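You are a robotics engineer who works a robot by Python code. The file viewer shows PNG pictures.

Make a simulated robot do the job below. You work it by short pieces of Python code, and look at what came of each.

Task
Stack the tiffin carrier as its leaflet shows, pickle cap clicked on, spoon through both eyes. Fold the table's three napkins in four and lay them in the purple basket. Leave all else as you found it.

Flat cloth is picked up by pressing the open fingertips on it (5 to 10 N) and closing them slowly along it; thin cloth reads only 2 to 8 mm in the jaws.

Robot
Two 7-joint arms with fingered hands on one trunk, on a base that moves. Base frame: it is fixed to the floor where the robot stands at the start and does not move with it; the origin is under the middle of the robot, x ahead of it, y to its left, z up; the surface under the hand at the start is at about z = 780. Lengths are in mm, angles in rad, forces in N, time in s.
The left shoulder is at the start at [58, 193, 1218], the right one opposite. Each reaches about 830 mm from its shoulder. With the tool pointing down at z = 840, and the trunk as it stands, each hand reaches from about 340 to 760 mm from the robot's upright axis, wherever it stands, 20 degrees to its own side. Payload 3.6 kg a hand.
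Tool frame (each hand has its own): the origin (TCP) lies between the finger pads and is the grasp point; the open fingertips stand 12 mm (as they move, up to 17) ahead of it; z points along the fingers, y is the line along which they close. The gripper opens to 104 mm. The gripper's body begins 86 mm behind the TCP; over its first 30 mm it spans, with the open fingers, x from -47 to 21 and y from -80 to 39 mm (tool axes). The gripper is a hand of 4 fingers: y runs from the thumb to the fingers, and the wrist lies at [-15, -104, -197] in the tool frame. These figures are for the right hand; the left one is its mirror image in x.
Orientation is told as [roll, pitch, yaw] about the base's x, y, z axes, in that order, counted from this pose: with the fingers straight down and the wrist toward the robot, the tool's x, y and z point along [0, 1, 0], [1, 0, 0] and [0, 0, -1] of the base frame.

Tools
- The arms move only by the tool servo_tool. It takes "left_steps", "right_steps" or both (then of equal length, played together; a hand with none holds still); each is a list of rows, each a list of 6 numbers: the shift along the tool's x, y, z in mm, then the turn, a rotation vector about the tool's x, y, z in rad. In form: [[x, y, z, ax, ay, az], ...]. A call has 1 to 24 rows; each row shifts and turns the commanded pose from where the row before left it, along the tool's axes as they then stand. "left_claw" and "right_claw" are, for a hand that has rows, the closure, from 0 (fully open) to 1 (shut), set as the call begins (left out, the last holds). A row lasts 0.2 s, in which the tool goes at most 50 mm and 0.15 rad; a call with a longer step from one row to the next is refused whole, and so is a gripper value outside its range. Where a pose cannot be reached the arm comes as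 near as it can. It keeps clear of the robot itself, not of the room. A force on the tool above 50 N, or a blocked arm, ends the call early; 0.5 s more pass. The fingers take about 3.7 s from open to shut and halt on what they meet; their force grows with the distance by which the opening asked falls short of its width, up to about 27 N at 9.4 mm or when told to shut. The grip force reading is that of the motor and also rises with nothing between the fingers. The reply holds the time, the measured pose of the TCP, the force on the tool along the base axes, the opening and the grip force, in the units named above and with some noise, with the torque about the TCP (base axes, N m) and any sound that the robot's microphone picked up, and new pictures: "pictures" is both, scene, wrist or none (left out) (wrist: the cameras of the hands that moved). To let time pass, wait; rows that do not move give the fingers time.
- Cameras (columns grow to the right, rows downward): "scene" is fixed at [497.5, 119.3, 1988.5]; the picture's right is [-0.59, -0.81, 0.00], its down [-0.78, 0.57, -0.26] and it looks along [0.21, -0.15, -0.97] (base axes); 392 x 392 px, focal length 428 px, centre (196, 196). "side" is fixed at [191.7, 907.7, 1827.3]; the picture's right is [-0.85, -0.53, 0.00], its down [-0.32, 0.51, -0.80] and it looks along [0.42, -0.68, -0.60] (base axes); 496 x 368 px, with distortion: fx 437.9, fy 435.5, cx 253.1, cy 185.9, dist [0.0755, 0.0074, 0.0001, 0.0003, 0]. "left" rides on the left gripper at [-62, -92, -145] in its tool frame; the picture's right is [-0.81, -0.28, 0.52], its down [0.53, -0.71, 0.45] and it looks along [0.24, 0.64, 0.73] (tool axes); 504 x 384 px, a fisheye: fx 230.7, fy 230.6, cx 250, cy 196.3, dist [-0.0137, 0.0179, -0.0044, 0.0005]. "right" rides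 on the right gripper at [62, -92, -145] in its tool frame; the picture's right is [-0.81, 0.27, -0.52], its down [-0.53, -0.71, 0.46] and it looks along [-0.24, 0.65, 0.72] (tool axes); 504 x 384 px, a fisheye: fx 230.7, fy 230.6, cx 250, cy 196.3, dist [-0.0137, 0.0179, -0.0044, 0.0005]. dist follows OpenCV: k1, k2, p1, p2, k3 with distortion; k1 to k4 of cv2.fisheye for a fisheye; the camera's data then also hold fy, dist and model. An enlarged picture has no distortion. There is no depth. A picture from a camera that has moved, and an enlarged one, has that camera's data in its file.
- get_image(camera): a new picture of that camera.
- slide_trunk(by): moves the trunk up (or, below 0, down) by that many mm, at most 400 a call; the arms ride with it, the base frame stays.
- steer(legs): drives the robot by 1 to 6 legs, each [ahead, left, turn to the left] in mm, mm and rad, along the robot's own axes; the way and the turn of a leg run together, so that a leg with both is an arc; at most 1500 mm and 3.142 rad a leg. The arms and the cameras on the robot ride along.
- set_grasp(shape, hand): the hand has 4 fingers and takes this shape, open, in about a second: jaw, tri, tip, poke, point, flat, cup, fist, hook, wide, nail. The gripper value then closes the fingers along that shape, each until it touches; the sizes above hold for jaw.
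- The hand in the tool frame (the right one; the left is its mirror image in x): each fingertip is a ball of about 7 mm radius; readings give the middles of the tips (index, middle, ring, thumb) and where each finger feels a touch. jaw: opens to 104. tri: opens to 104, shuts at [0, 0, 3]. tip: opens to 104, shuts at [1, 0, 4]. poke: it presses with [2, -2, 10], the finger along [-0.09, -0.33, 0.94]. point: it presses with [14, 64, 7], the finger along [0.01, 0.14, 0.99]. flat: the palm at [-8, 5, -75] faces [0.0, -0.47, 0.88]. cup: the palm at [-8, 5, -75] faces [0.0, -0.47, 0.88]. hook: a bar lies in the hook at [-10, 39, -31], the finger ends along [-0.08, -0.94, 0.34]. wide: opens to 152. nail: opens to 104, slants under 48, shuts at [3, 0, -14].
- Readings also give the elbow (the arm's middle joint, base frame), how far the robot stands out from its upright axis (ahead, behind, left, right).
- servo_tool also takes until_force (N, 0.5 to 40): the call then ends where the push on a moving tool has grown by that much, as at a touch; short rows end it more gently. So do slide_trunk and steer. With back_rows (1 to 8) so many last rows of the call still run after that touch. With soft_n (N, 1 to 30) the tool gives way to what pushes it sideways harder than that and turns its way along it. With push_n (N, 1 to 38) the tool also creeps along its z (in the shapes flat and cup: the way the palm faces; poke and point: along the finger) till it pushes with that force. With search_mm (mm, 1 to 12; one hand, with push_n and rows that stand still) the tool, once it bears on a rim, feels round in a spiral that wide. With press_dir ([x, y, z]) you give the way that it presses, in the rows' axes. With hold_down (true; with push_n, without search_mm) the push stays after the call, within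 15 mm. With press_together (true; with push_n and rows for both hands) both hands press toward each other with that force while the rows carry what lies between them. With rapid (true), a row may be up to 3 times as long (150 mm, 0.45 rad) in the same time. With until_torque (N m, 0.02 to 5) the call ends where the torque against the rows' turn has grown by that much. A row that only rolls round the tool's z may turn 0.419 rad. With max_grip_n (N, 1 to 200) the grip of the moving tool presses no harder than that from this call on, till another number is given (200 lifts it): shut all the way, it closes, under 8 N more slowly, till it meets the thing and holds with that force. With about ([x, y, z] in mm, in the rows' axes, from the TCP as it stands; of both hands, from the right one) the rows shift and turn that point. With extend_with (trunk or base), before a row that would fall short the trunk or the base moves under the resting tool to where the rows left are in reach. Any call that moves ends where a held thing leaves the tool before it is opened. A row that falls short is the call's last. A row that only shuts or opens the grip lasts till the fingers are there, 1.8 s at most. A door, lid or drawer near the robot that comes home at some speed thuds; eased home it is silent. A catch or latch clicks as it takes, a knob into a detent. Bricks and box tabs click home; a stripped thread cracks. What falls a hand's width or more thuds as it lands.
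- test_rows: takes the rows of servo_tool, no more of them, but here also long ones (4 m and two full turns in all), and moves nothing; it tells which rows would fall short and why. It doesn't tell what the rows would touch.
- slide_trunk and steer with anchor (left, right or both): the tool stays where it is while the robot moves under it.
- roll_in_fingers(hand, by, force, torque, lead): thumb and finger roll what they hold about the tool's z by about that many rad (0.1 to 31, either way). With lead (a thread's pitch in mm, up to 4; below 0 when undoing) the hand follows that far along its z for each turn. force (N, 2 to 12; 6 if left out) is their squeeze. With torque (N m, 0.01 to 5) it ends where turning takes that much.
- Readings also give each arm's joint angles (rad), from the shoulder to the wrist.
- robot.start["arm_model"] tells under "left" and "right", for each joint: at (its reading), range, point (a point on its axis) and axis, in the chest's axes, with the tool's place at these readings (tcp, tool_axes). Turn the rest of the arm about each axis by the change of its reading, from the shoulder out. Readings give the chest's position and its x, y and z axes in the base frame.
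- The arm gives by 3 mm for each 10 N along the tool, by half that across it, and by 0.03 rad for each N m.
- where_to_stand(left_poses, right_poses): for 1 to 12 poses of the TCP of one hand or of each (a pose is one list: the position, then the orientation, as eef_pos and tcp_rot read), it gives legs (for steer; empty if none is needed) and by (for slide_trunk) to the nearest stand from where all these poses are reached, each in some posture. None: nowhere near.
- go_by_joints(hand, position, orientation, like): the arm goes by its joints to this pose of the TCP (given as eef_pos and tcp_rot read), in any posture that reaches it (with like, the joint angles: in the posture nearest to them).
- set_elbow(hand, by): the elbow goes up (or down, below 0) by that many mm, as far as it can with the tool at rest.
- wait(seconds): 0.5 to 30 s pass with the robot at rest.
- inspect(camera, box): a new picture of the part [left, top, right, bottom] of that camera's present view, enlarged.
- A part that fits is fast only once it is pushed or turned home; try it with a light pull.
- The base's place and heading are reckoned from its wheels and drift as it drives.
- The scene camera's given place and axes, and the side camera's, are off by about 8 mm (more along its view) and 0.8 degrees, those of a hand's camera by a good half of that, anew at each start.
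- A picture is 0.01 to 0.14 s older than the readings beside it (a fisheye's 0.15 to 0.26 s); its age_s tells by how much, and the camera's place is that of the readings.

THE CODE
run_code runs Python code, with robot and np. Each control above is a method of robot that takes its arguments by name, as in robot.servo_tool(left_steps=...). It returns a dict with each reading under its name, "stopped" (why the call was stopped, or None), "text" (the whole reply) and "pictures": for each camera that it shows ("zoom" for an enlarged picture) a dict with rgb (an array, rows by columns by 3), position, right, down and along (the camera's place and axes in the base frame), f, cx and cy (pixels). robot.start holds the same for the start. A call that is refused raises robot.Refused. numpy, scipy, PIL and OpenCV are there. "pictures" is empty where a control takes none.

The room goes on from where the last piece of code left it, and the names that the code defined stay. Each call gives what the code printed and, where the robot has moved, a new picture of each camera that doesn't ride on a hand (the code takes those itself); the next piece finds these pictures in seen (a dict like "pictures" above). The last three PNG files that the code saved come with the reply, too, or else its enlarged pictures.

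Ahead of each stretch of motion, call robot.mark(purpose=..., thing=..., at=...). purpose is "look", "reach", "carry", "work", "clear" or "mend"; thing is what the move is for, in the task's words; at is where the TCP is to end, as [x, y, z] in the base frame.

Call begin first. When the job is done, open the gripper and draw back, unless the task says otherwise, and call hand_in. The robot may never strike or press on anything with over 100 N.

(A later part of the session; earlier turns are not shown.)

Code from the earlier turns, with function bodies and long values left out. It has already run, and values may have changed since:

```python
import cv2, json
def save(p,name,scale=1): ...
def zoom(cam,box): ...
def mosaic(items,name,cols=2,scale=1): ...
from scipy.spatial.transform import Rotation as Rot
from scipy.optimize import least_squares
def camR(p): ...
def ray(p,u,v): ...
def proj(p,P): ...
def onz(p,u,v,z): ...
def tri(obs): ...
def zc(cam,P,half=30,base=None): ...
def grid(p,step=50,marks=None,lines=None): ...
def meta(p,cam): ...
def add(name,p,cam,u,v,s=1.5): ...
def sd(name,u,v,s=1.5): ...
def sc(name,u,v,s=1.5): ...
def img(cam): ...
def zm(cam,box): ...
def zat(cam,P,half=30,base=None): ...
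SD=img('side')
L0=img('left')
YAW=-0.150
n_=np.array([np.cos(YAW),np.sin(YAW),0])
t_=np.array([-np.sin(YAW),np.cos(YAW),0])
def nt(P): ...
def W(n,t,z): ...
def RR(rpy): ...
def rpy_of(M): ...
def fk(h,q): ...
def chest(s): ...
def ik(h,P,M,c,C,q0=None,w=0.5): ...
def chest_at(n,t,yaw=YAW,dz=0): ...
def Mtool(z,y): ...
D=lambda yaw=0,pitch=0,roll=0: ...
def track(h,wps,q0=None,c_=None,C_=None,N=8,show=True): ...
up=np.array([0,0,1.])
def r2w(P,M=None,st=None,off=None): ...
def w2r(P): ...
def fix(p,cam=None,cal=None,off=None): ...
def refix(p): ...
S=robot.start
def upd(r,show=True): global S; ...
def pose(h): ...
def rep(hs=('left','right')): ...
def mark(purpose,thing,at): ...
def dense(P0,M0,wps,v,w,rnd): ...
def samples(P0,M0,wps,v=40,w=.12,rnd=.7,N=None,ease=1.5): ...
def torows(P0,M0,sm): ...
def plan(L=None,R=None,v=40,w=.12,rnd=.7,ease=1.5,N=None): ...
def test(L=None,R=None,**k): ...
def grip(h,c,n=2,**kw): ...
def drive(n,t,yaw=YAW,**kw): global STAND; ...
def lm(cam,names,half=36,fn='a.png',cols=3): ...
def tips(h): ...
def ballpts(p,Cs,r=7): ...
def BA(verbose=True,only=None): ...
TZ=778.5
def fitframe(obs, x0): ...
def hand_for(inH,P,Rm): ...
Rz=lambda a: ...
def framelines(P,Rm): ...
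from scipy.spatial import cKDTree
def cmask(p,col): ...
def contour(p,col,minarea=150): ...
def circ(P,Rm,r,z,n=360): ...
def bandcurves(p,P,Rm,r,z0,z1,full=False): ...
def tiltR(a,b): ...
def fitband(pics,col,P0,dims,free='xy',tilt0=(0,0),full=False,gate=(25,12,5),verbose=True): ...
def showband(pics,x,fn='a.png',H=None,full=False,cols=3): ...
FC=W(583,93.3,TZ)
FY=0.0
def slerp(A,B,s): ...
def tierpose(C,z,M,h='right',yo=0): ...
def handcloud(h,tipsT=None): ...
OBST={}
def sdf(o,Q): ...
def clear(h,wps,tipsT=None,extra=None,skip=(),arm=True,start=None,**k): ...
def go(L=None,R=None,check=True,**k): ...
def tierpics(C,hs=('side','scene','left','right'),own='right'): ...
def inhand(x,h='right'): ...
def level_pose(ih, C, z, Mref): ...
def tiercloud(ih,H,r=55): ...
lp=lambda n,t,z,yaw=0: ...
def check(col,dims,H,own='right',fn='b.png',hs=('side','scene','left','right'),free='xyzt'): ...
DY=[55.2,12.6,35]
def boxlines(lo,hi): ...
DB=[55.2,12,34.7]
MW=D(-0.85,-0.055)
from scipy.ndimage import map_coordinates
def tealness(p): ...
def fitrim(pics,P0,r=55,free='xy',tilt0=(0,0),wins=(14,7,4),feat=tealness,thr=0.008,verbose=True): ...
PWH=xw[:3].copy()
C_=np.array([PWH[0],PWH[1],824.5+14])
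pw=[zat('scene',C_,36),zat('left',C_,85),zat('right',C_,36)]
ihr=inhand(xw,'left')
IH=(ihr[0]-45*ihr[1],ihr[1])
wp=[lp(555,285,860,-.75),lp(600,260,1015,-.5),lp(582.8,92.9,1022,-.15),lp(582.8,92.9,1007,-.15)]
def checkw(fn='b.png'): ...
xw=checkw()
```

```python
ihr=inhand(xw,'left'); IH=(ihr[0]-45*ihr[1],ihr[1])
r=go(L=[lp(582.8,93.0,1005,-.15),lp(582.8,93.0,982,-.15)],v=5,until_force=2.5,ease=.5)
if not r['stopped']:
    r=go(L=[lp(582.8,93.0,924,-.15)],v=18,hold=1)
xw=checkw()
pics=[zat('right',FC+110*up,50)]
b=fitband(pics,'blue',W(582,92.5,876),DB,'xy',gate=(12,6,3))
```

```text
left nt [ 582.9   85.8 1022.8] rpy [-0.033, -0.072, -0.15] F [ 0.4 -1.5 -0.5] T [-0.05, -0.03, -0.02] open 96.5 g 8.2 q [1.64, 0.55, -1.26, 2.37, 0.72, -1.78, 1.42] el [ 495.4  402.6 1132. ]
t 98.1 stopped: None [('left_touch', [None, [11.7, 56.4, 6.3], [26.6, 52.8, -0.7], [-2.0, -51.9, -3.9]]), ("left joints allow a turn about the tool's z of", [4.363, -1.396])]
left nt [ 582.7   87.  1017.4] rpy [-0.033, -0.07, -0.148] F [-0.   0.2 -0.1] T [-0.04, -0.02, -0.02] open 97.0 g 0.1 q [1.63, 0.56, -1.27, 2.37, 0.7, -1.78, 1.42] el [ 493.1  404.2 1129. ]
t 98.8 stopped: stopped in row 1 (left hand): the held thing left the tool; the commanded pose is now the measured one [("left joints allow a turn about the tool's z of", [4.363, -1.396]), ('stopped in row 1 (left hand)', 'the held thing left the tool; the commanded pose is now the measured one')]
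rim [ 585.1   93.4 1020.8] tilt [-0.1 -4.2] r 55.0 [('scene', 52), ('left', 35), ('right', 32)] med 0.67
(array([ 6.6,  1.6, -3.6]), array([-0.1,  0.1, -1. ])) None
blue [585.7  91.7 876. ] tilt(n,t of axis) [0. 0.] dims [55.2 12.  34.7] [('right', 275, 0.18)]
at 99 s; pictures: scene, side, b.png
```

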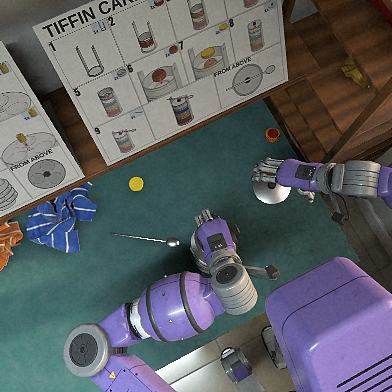

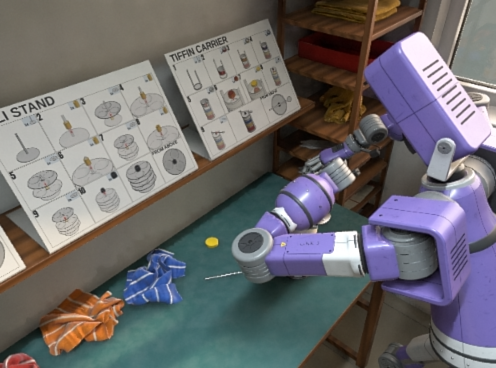

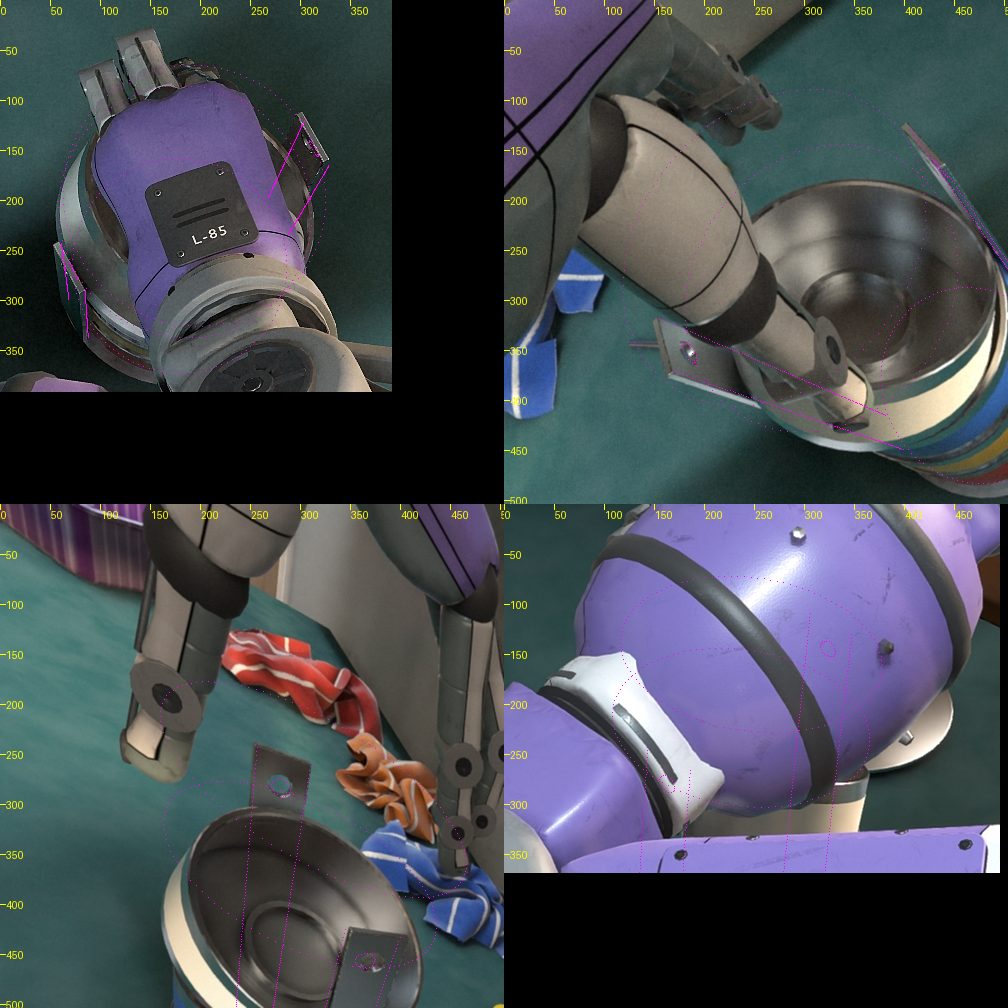

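```python
C_=W(583,93,955)
pw=[zat('scene',C_,36),zat('left',C_,70),zat('right',C_,60),zat('right',C_-70*up,70)]
mosaic([grid(p,lines=framelines(FC,Rz(YAW+FY))) for p in pw],'b.png',2,1.4); print(S['text'][-400:])
```

```text
ut the tool's z of: [4.363, -1.396]
trunk travel left (down, up): [-447.0, 89.0]
robot x, y, heading: [179.6, 47.4, -0.157]
stands out: [540.0, 260.0, 400.0, 550.0]
chest position: [216.6, 39.3, 1225.0]
chest axes: [[0.9054, -0.1406, -0.4005], [0.1534, 0.9882, -0.0001], [0.3958, -0.0614, 0.9163]]
stopped in row 1 (left hand): the held thing left the tool; the commanded pose is now the measured one
at 99 s; pictures: b.png
```

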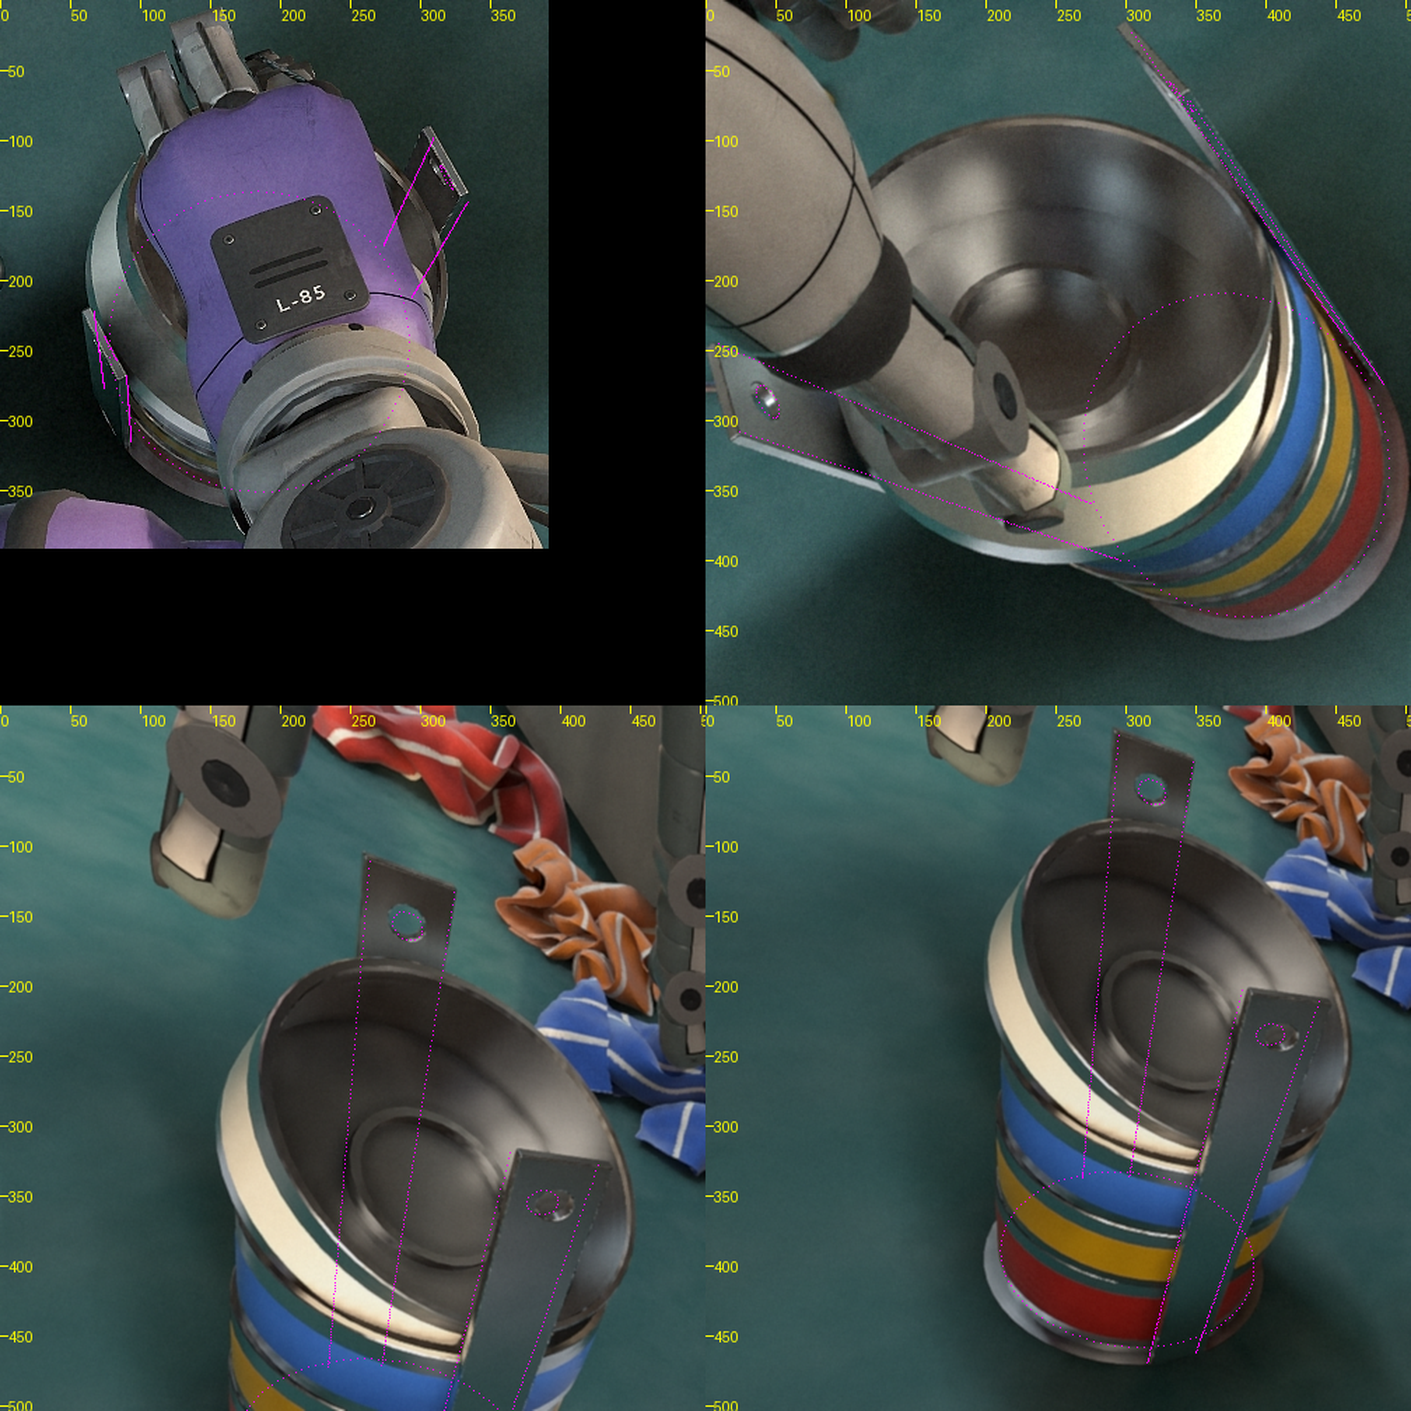

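```python
def fitcirc(obs,x0,r=55,freer=False):
    def res(x):
        out=[]
        for p,pts in obs:
            c_=proj(p,circ(x[:3],tiltR(x[3],x[4]),x[5] if freer else r,0,1440)); d,_=cKDTree(c_).query(pts); out.append(d*np.linalg.norm(p['position']-x[:3])/p['f'])
        return np.concatenate(out)
    s=least_squares(res,np.r_[x0,r],x_scale=[1,1,1,.02,.02,1],diff_step=1e-4,loss='soft_l1'); return s.x,s.fun
o1=(np.array([(880,170),(950,135),(1050,116),(1150,135),(1230,190),(1272,270),(1262,335),(1200,410),(1100,452)])-[705.6,0])/1.4
o2=(np.array([(360,958),(300,975),(265,1025),(260,1080),(290,1160),(370,1260),(465,1330),(600,1305),(632,1220),(600,1110),(520,1025),(440,975)])-[0,705.6])/1.4
xw,f=fitcirc([(pw[1],o1),(pw[2],o2)],np.r_[W(583,88,955),0.4,0.05]); a=tiltR(*xw[3:5])[:,2]
print(nt(xw[:3]),nt(a).round(3).tolist(),np.degrees(np.arccos(a[2])),f)
rim=circ(xw[:3],tiltR(*xw[3:5]),55,0,360); bot=circ(xw[:3],tiltR(*xw[3:5]),55,-39,360); foot=circ(xw[:3],tiltR(*xw[3:5]),51,-44,360)
for nm,q in (('rim',rim),('bot',bot),('foot',foot)):
    q=np.array([nt(x) for x in q]); print(nm,'high',q[q[:,2].argmax()],'low',q[q[:,2].argmin()],'left',q[q[:,1].argmax()],'right',q[q[:,1].argmin()])
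mosaic([grid(p,lines=[rim[::2],bot[::2],circ(W(582.5,92.8,918.5),np.eye(3),55,0,120)]) for p in pw],'b.png',2,1.4)
```

```text
[588.8  86.4 959.9] [0.196, -0.436, 0.878] 28.570732788489106 [1.1 0.3 0.2 0.5 1.2 0.2 0.3 0.2 1.3 0.3 0.6 0.6 0.8 0.9 0.8 4.3 0.1 0.1 1.  1.1 0.8]
rim high [568.7 130.3 986.2] low [608.9  42.5 933.6] left [593.6 135.9 983.4] right [584.   36.9 936.4]
bot high [561.  147.3 952. ] low [601.3  59.5 899.4] left [585.9 152.9 949.2] right [576.4  53.9 902.2]
foot high [561.5 146.3 945.7] low [598.8  64.9 896.9] left [584.6 151.5 943.1] right [575.8  59.7 899.5]
at 99 s; pictures: b.png
```

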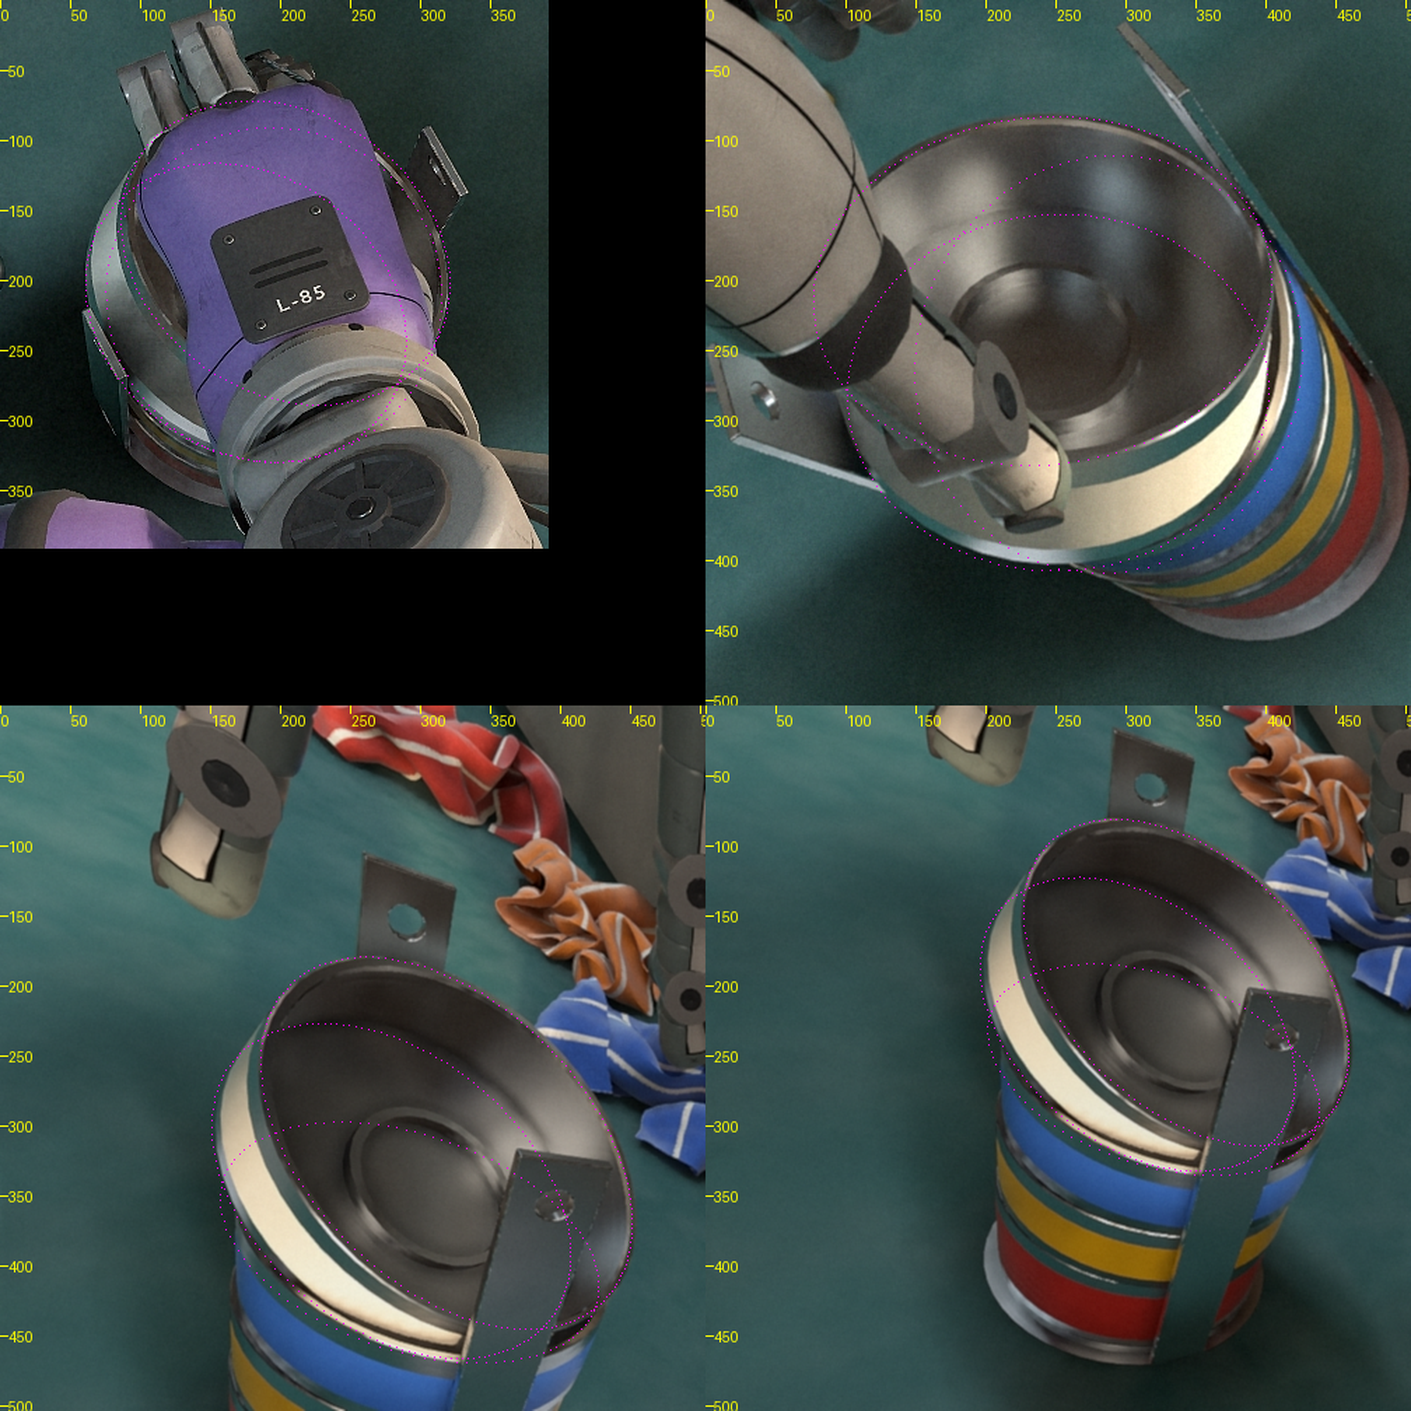

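```python
WC=xw[:3].copy(); WA=tiltR(*xw[3:5])[:,2]
rad=np.cos(.5)*n_+np.sin(.5)*t_; rad-=WA*(rad@WA); rad/=np.linalg.norm(rad)
MP=Mtool(-WA,rad); PP=WC+53.8*rad-14*WA+5*MP[:,0]
print(nt(PP),rpy_of(Rz(-YAW)@MP))
def sight(h,P,M,targets,cam=None):
    c_,C_=r2w(*chest(S)); q=np.array(S[h+'_joint angles']); q,e,er,pts=ik(h,P,M,c_,C_,q); o=(cam or SD)['position']
    links=np.concatenate([np.linspace(pts[1],pts[3],12),np.linspace(pts[3],pts[5],12),np.linspace(pts[5],P,8)])
    out=[]
    for T in targets:
        d=(T-o)/np.linalg.norm(T-o); out.append(round(float(np.linalg.norm(np.cross(links-o,d),axis=1).min())))
    return out,round(e),nt(pts[3])
for P,M in [(W(610,450,920),D(-.7)),(W(660,430,950),D(-.9,-.15)),(W(680,400,950),D(-1.1,-.25)),(W(700,380,930),D(-1.1,-.3))]:
    p=dict(L0); p['position']=P+M@np.array([-62,-92,-145.]); p['right'],p['down'],p['along']=M@np.array([-.81,-.28,.52]),M@np.array([.53,-.71,.45]),M@np.array([.24,.64,.73])
    print(sight('left',P,M,[W(583,93,950),W(583,93,1000)]),proj(p,[W(583,152,1001),W(583,34,1001),W(583,93,800),W(530,93,960),W(700,93,960)]).round().tolist())
```

```text
[631.6 121.3 951.8] [ 0.5 -0.   0.5]
([156, 174], 0, array([ 265.5,  571.9, 1199.4])) [[341.0, -21.0], [354.0, -37.0], [381.0, 76.0], [393.0, -9.0], [291.0, 8.0]]
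([175, 192], 0, array([ 316.6,  503.4, 1040.2])) [[347.0, 20.0], [348.0, 4.0], [384.0, 110.0], [389.0, 26.0], [295.0, 53.0]]
([162, 181], 0, array([ 350.7,  487.5, 1040.3])) [[329.0, 41.0], [325.0, 29.0], [371.0, 130.0], [368.0, 44.0], [279.0, 82.0]]
([159, 179], 0, array([ 362.1,  474.8, 1033.3])) [[338.0, 30.0], [333.0, 22.0], [383.0, 130.0], [379.0, 37.0], [285.0, 78.0]]
at 99 s; pictures: none, as the robot has not moved
```

```python
mark('mend','white tin',PP)
Pl,Ml=pose('left'); LW=(W(680,400,950),D(-1.1,-.25))
B=[(Pl+28*up,Ml),(W(620,260,1040),D(-.6,-.15)),LW]
clear('left',B); go(L=B,lc=0.3,max_grip_n=200)
upd(robot.set_grasp(shape='jaw',hand='right'),False)
OBST['stack']=('cyl',FC.copy(),55,TZ,TZ+140)
A=[(W(650,-30,1045),D(.6,-.1,.15)),(PP+85*WA+5*n_+15*up,MP),(PP+45*WA,MP)]
tp=[[6,25,4],[-11,25,4],[-28,26,0],[0,-26,3]]
clear('right',A,tipsT=tp,v=25); clear('right',[(PP,MP)],tipsT=tp,start=(PP+45*WA,MP),v=10,arm=False)
go(R=A,rc=0.66,v=25,hold=2); print(S['right_fingertips'])
C_=W(583,93,955)
pw=[zat('scene',C_,36),zat('left',C_,50),zat('right',C_,75),zat('side',C_,36)]
mosaic([grid(p,lines=[rim[::2]]+ballpts(p,tips('right'))) for p in pw],'b.png',2,1.3)
```

```text
left 12 rows; clearances {'upL': (36, 2, 24)} max q4 2.42 ikerr 0.0
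left nt [680.  400.1 950.3] rpy [-0.002, -0.251, -1.101] F [-0.2  0.2 -0.4] T [-0.07, -0.04, 0.02] open 104.8 g 0.1 q [1.33, 1.21, -1.01, 1.38, 2.22, -1.06, -1.26] el [ 343.2  546.4 1150. ]
t 101.7 stopped: None [("left joints allow a turn about the tool's z of", [1.92, -0.698])]
right 13 rows; clearances {'upR': (37, 12, 25)} max q4 2.18 ikerr 0.0
right 7 rows; clearances {'stack': (21, 6, 24), 'upR': (24, 6, 29), 'upL': (33, 6, 24)} max q4  ikerr 
right nt [640.6 101.8 990.5] rpy [0.492, -0.033, 0.482] F [ 0.2 -0.4  0.5] T [-0.01, 0.05, 0.03] open 35.0 g 0.0 q [1.86, 0.72, -1.63, 1.96, 1.17, -0.69, 1.07] el [ 477.1 -306.1 1185. ]
t 105.7 stopped: None [('left_mean force', [0.08, 0.39, -0.28]), ('right_mean force', [0.18, -0.4, 0.26]), ("right joints allow a turn about the tool's z of", [2.618, -0.175])]
[[6.1, 24.5, 4.4], [-10.8, 24.9, 3.7], [-26.9, 24.2, 0.5], [0.5, -25.4, 2.5]]
at 106 s; pictures: scene, side, b.png
```

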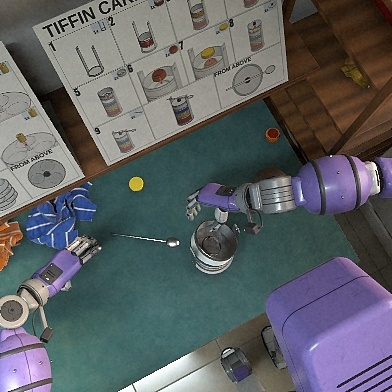

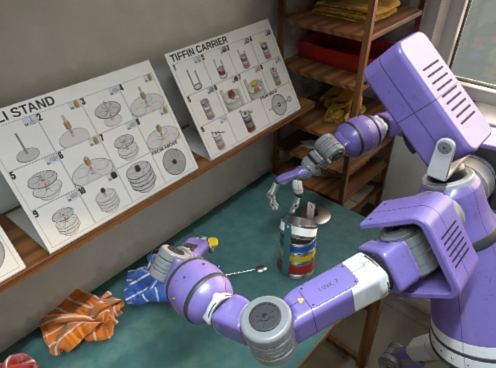

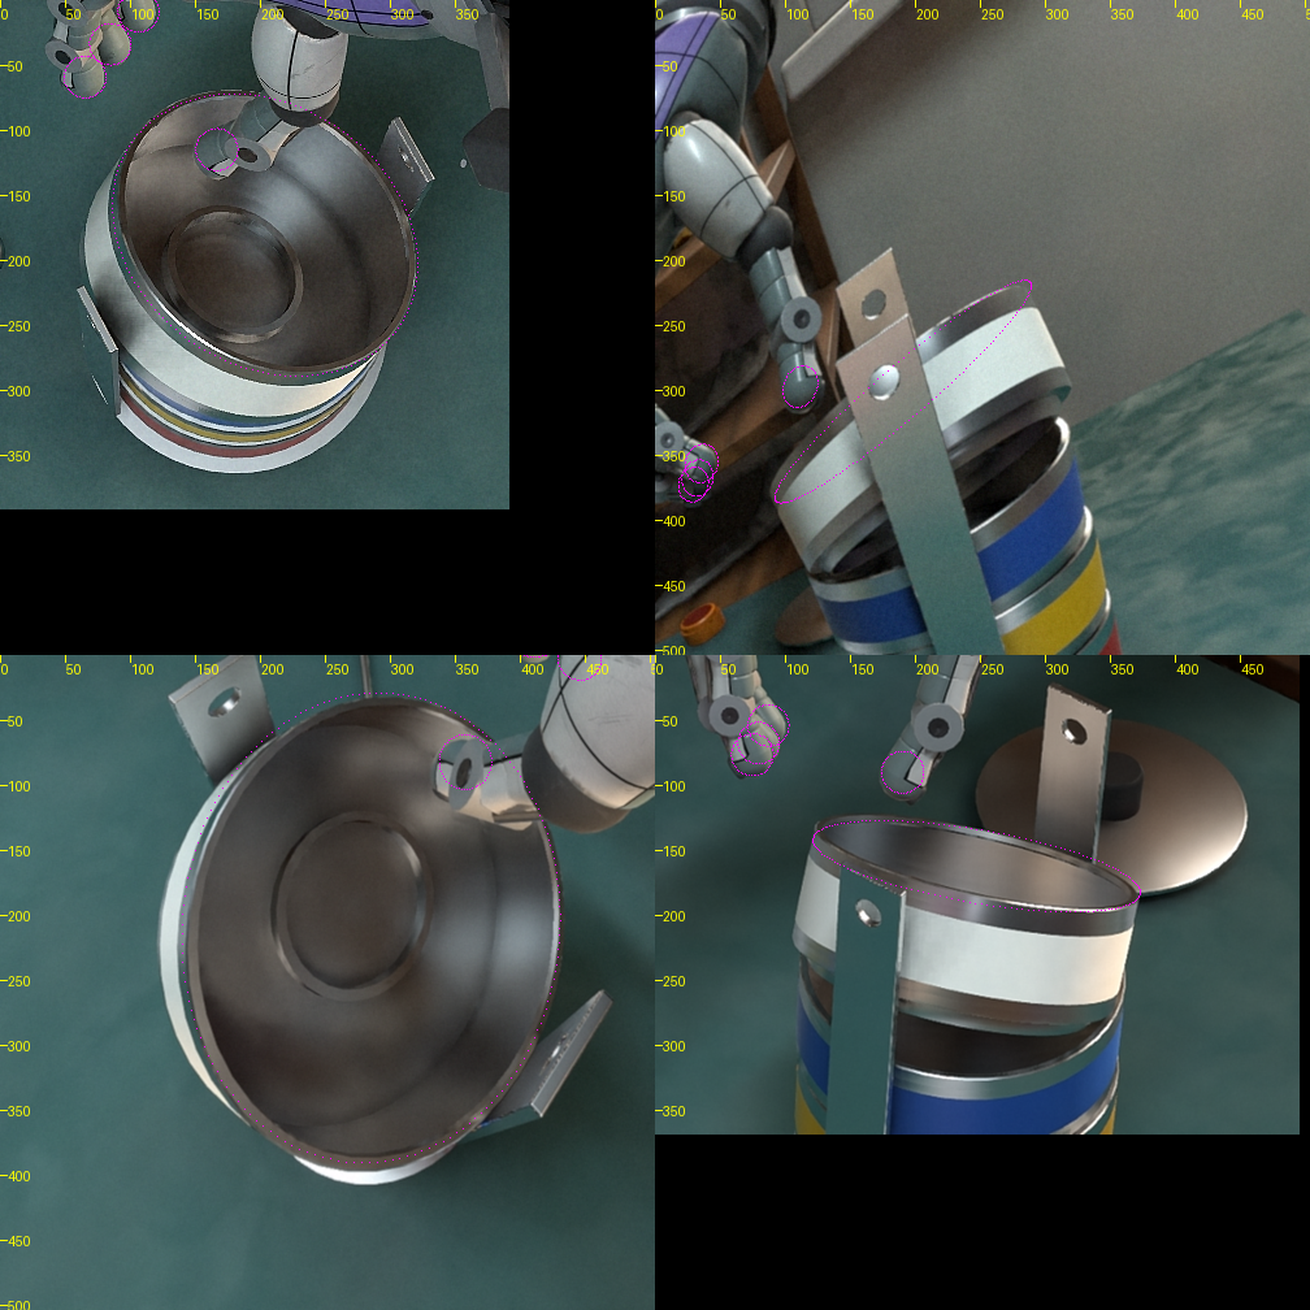

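```python
r=go(R=[(PP,MP)],v=10,until_force=3,ease=.8)
grip('right',1.0,2); print(S.get('right_touch'))
Ph,Mh=pose('right')
M2=Rot.from_rotvec(rad*0.04).as_matrix()@MP
r=go(R=[(PP+12*up,M2)],v=3,until_force=3.5,ease=.5,hold=0)
def wpics(C_): return [zat('scene',C_,36),zat('left',C_,50),zat('right',C_,75),zat('side',C_,36)]
pw=wpics(W(588,90,960))
mosaic([grid(p,lines=[rim[::2]+12*up]+framelines(FC,Rz(YAW))) for p in pw],'b.png',2,1.3)
```

```text
right nt [631.9 121.  952.2] rpy [0.499, -0.028, 0.484] F [ 0.4 -0.2  0.4] T [-0.01, 0.07, 0.06] open 35.0 g 0.1 q [1.76, 0.66, -1.64, 1.94, 1.02, -0.67, 1.15] el [ 481.9 -291.3 1158. ]
t 108.0 stopped: None [("right joints allow a turn about the tool's z of", [2.443, -0.175])]
right nt [631.9 120.6 952. ] rpy [0.499, -0.03, 0.484] F [ 0.  -1.5  0.4] T [0.02, -0.03, 0.08] open 0.0 g 26.5 q [1.76, 0.66, -1.64, 1.94, 1.02, -0.67, 1.15] el [ 482.1 -292.2 1158. ]
t 110.3 stopped: None [('left_mean force', [0.09, 0.37, -0.25]), ('right_mean force', [0.41, -0.55, 0.46]), ('right_touch', [[4.6, 1.3, 4.2], [-10.5, 1.3, 3.0], [-25.3, -2.6, 1.2], [0.4, -0.5, 2.2]]), ("right joints allow a turn about the tool's z of", [2.443, -0.175])]
[[3.9, 5.2, 4.2], [-11.3, 5.2, 2.9], [-26.5, 0.8, 0.8], [-0.1, -5.1, 1.9]]
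[[4.6, 1.3, 4.2], [-10.5, 1.3, 3.0], [-25.3, -2.6, 1.2], [0.4, -0.5, 2.2]]
right nt [631.7 121.6 963.8] rpy [0.539, -0.039, 0.482] F [ 0.3 -1.2 -1.2] T [0.03, -0.05, 0.07] open 0.0 g 26.9 q [1.76, 0.68, -1.62, 1.95, 1.06, -0.64, 1.13] el [ 479.7 -296.6 1159. ]
t 112.0 stopped: None [('right_touch', [[5.1, 1.3, 4.0], [-9.9, 0.8, 2.9], [-26.4, -2.7, -0.5], [0.2, -1.1, 1.9]]), ("right joints allow a turn about the tool's z of", [2.618, -0.175])]
at 112 s; pictures: scene, side, b.png
```

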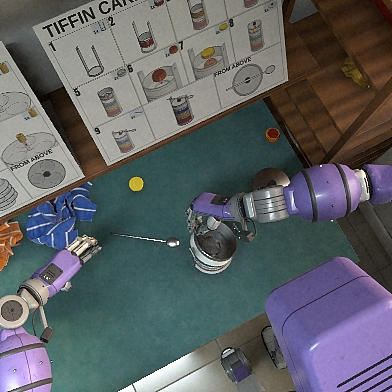

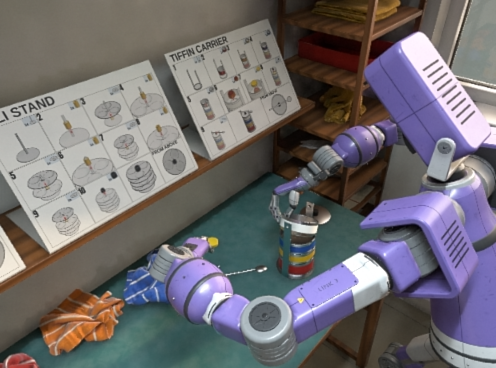

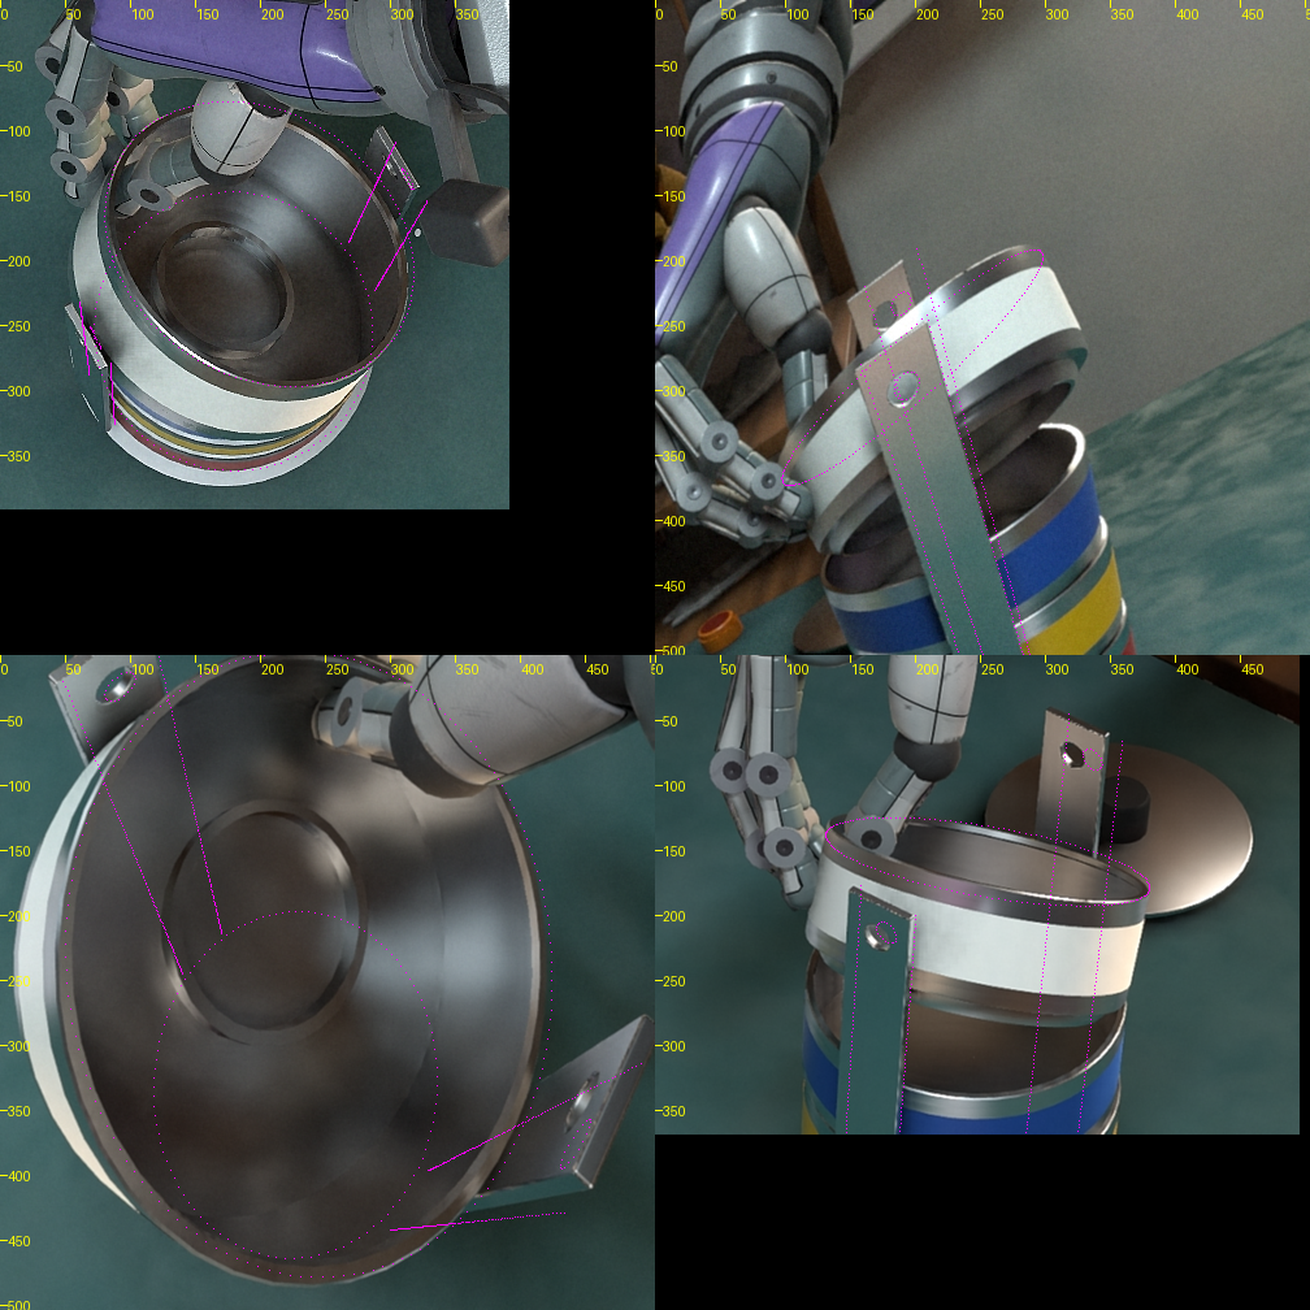

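```python
Ph,Mh=pose('right')
r=go(R=[(Ph+6*up-2.5*t_,Mh),(Ph+22*up-2.5*t_,Mh),(Ph+28*up-2*t_+25*n_,Mh)],v=5,until_force=3,ease=.5)
if not r['stopped']:
    r=go(R=[(Ph+30*up-2*t_+72*n_,Mh)],v=15,hold=1)
Ph,Mh=pose('right')
ihr=(MP.T@(WC-PP),MP.T@WA); C_=Ph+Mh@ihr[0]; a=Mh@ihr[1]
pw=wpics(C_); pw[2]=zat('right',C_,95)
xw=fitrim([pw[0],pw[2],pw[3]],C_,free='xyzt',tilt0=(-np.arcsin(a[1]),np.arcsin(a[0])),wins=(16,8,4))
mosaic([grid(p,lines=[circ(xw[:3],tiltR(*xw[3:5]),55,0,120),circ(xw[:3],tiltR(*xw[3:5]),55,-38,120)]+framelines(FC,Rz(YAW))) for p in pw],'b.png',2,1.3)
print(inhand(xw),ihr)
```

```text
right nt [657.5 120.1 991.6] rpy [0.539, -0.039, 0.481] F [ 0.3 -0.3 -0.9] T [0.0, -0.01, 0.04] open 0.0 g 26.6 q [1.84, 0.66, -1.62, 1.87, 1.23, -0.65, 1.02] el [ 486.9 -290.5 1180. ]
t 114.6 stopped: None [('right_touch', [[5.3, 0.9, 3.5], [-8.9, 1.2, 2.9], [-23.8, -3.5, 0.1], [0.9, -0.6, 2.4]]), ("right joints allow a turn about the tool's z of", [2.793, -0.175])]
right nt [703.6 119.7 993.2] rpy [0.539, -0.039, 0.481] F [ 0.2 -0.1 -0.7] T [-0.04, -0.02, 0.02] open 0.0 g 26.7 q [1.87, 0.59, -1.62, 1.66, 1.43, -0.62, 0.8] el [ 499.2 -271.5 1183. ]
t 116.1 stopped: None [('right_touch', [[5.3, 0.8, 4.2], [-9.1, 1.2, 3.0], [-24.9, -3.5, -0.3], [1.5, -0.9, 1.9]]), ("right joints allow a turn about the tool's z of", [2.443, -1.571])]
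rim [ 657.8   87.  1004.4] tilt [  9.5 -27.8] r 55.0 [('scene', 87), ('right', 99), ('side', 85)] med 0.43
(array([  0.2, -55.2, -15.5]), array([ 0., -0., -1.])) (array([ -5. , -53.8, -14. ]), array([-0., -0., -1.]))
at 116 s; pictures: scene, side, b.png
```

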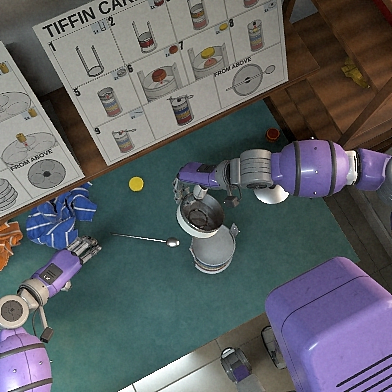

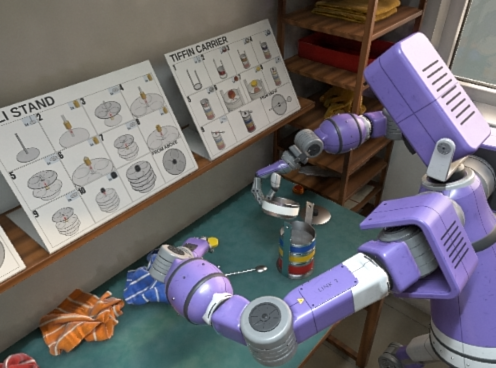

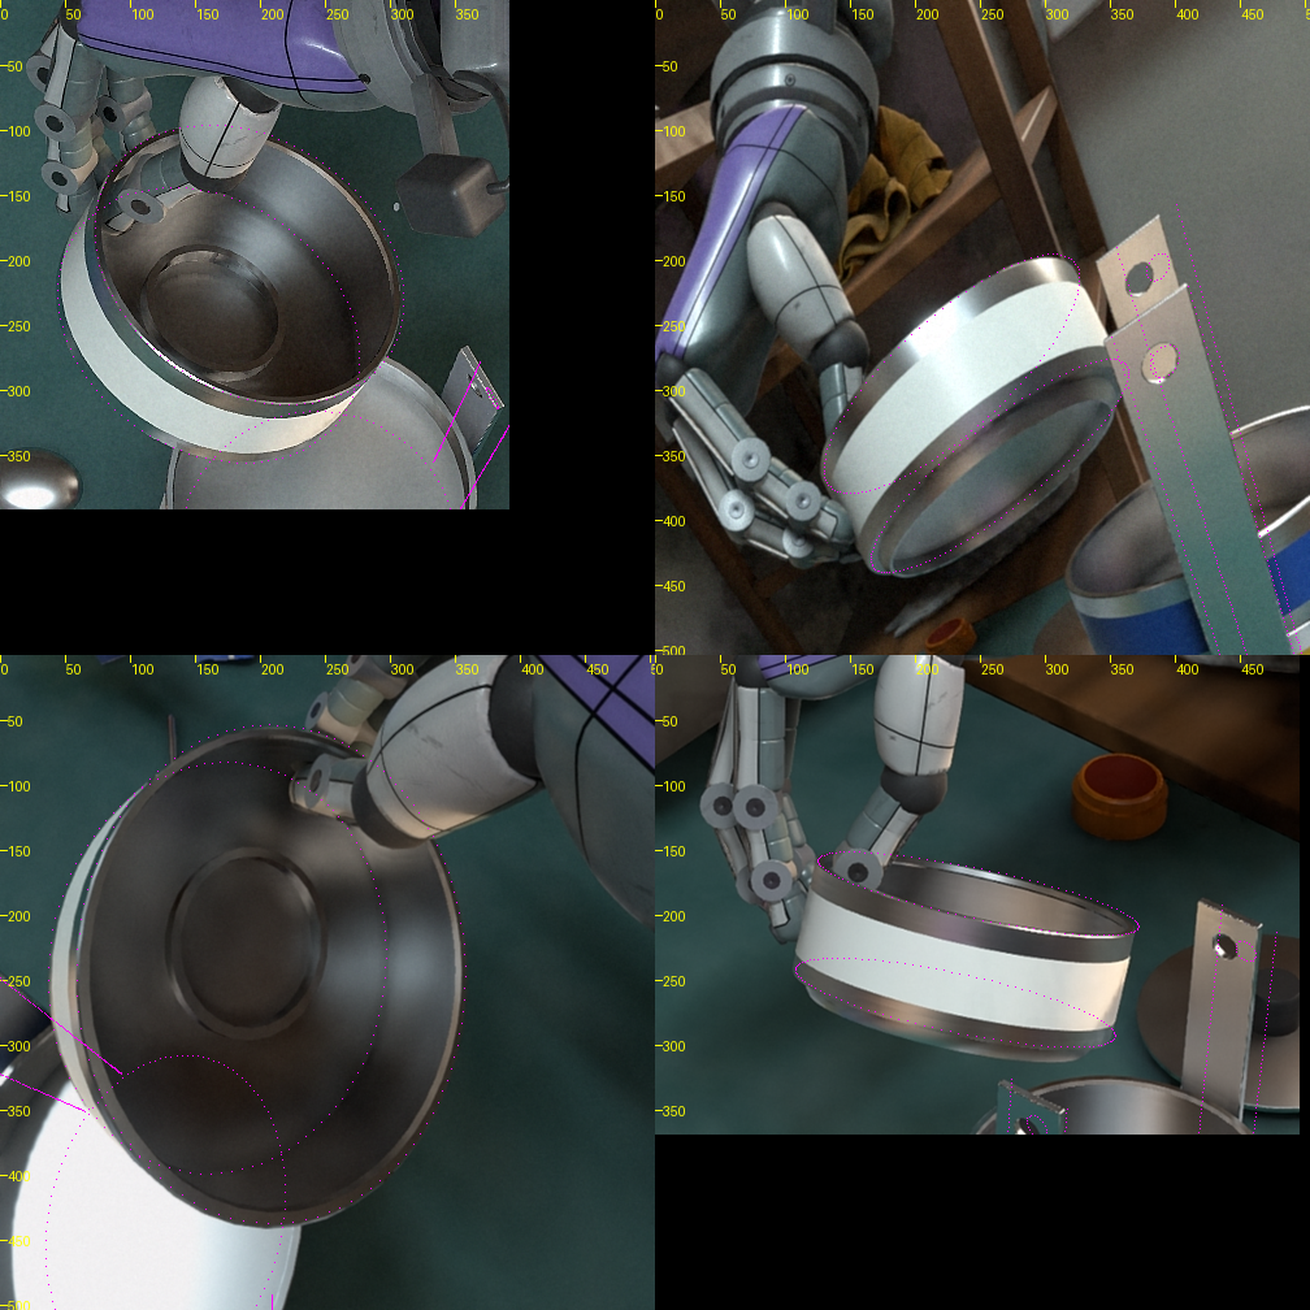

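```python
ihr=inhand(xw); IH=(ihr[0]-45*ihr[1],ihr[1])
wp=[lp(655,96,935,.35)]
clear('right',wp,extra=tiercloud(IH,45),v=15,w=.08)
go(R=wp,v=15,w=.08,hold=1)
Ph,Mh=pose('right'); C_=Ph+Mh@ihr[0]; a=Mh@ihr[1]
pw=wpics(C_-10*up); pw[2]=zat('right',C_,95)
xw=fitrim([pw[0],pw[2],pw[3]],C_,free='xyzt',tilt0=(-np.arcsin(a[1]),np.arcsin(a[0])),wins=(10,6,4))
FT=[zat('scene',W(585,96,990),32),zat('side',W(585,96,965),34),zat('left',W(585,96,980),36),zat('right',W(585,96,960),95)]
mosaic([grid(p,lines=[circ(xw[:3],tiltR(*xw[3:5]),55,0,120),circ(xw[:3],tiltR(*xw[3:5]),55,-38,120)]) for p in pw],'b.png',2)
mosaic([grid(p,lines=framelines(FC,Rz(YAW))) for p in FT],'a.png',2,1.5)
print(inhand(xw),ihr)
pics=[zat('side',FC+80*up,40),zat('left',FC+100*up,50)]
a=fitband(pics,'yel',W(585,96,837),DY,'xyz',gate=(12,6,3)); b=fitband(pics,'blue',W(585,96,876),DB,'xyzt',gate=(12,6,3))
```

```text
right 9 rows; clearances {'stack': (16, 8, 51), 'upL': (20, 1, 51), 'upR': (27, 2, 139)} max q4 1.71 ikerr 0.0
right nt [705.9 114.7 962.5] rpy [0.005, 0.047, 0.346] F [ 0.4 -0.4 -0.8] T [0.05, -0.01, 0.02] open 0.0 g 27.2 q [2.02, 0.34, -1.79, 1.68, 1.02, -1.08, 1.19] el [ 528.9 -200.2 1223. ]
t 118.2 stopped: None [('right_touch', [[4.6, 1.1, 3.5], [-9.7, -0.3, 3.6], [-22.7, -6.2, -0.1], [1.0, -0.7, 1.8]]), ("right joints allow a turn about the tool's z of", [1.92, -1.92])]
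rim [655.4  97.7 976.4] tilt [-1.3 -0.1] r 55.0 [('scene', 50), ('right', 81), ('side', 105)] med 0.41
(array([  1.2, -53.8, -11.3]), array([ 0. , -0.1, -1. ])) (array([  0.2, -55.2, -15.5]), array([ 0., -0., -1.]))
yel [587.1  93.2 835.4] tilt(n,t of axis) [0. 0.] dims [55.2 12.6 35. ] [('side', 222, 0.34), ('left', 184, 0.42)]
blue [589.4  93.1 876. ] tilt(n,t of axis) [-0.4  0.4] dims [55.2 12.  34.7] [('side', 224, 0.39), ('left', 196, 0.5)]
at 118 s; pictures: scene, side, b.png, a.png
```

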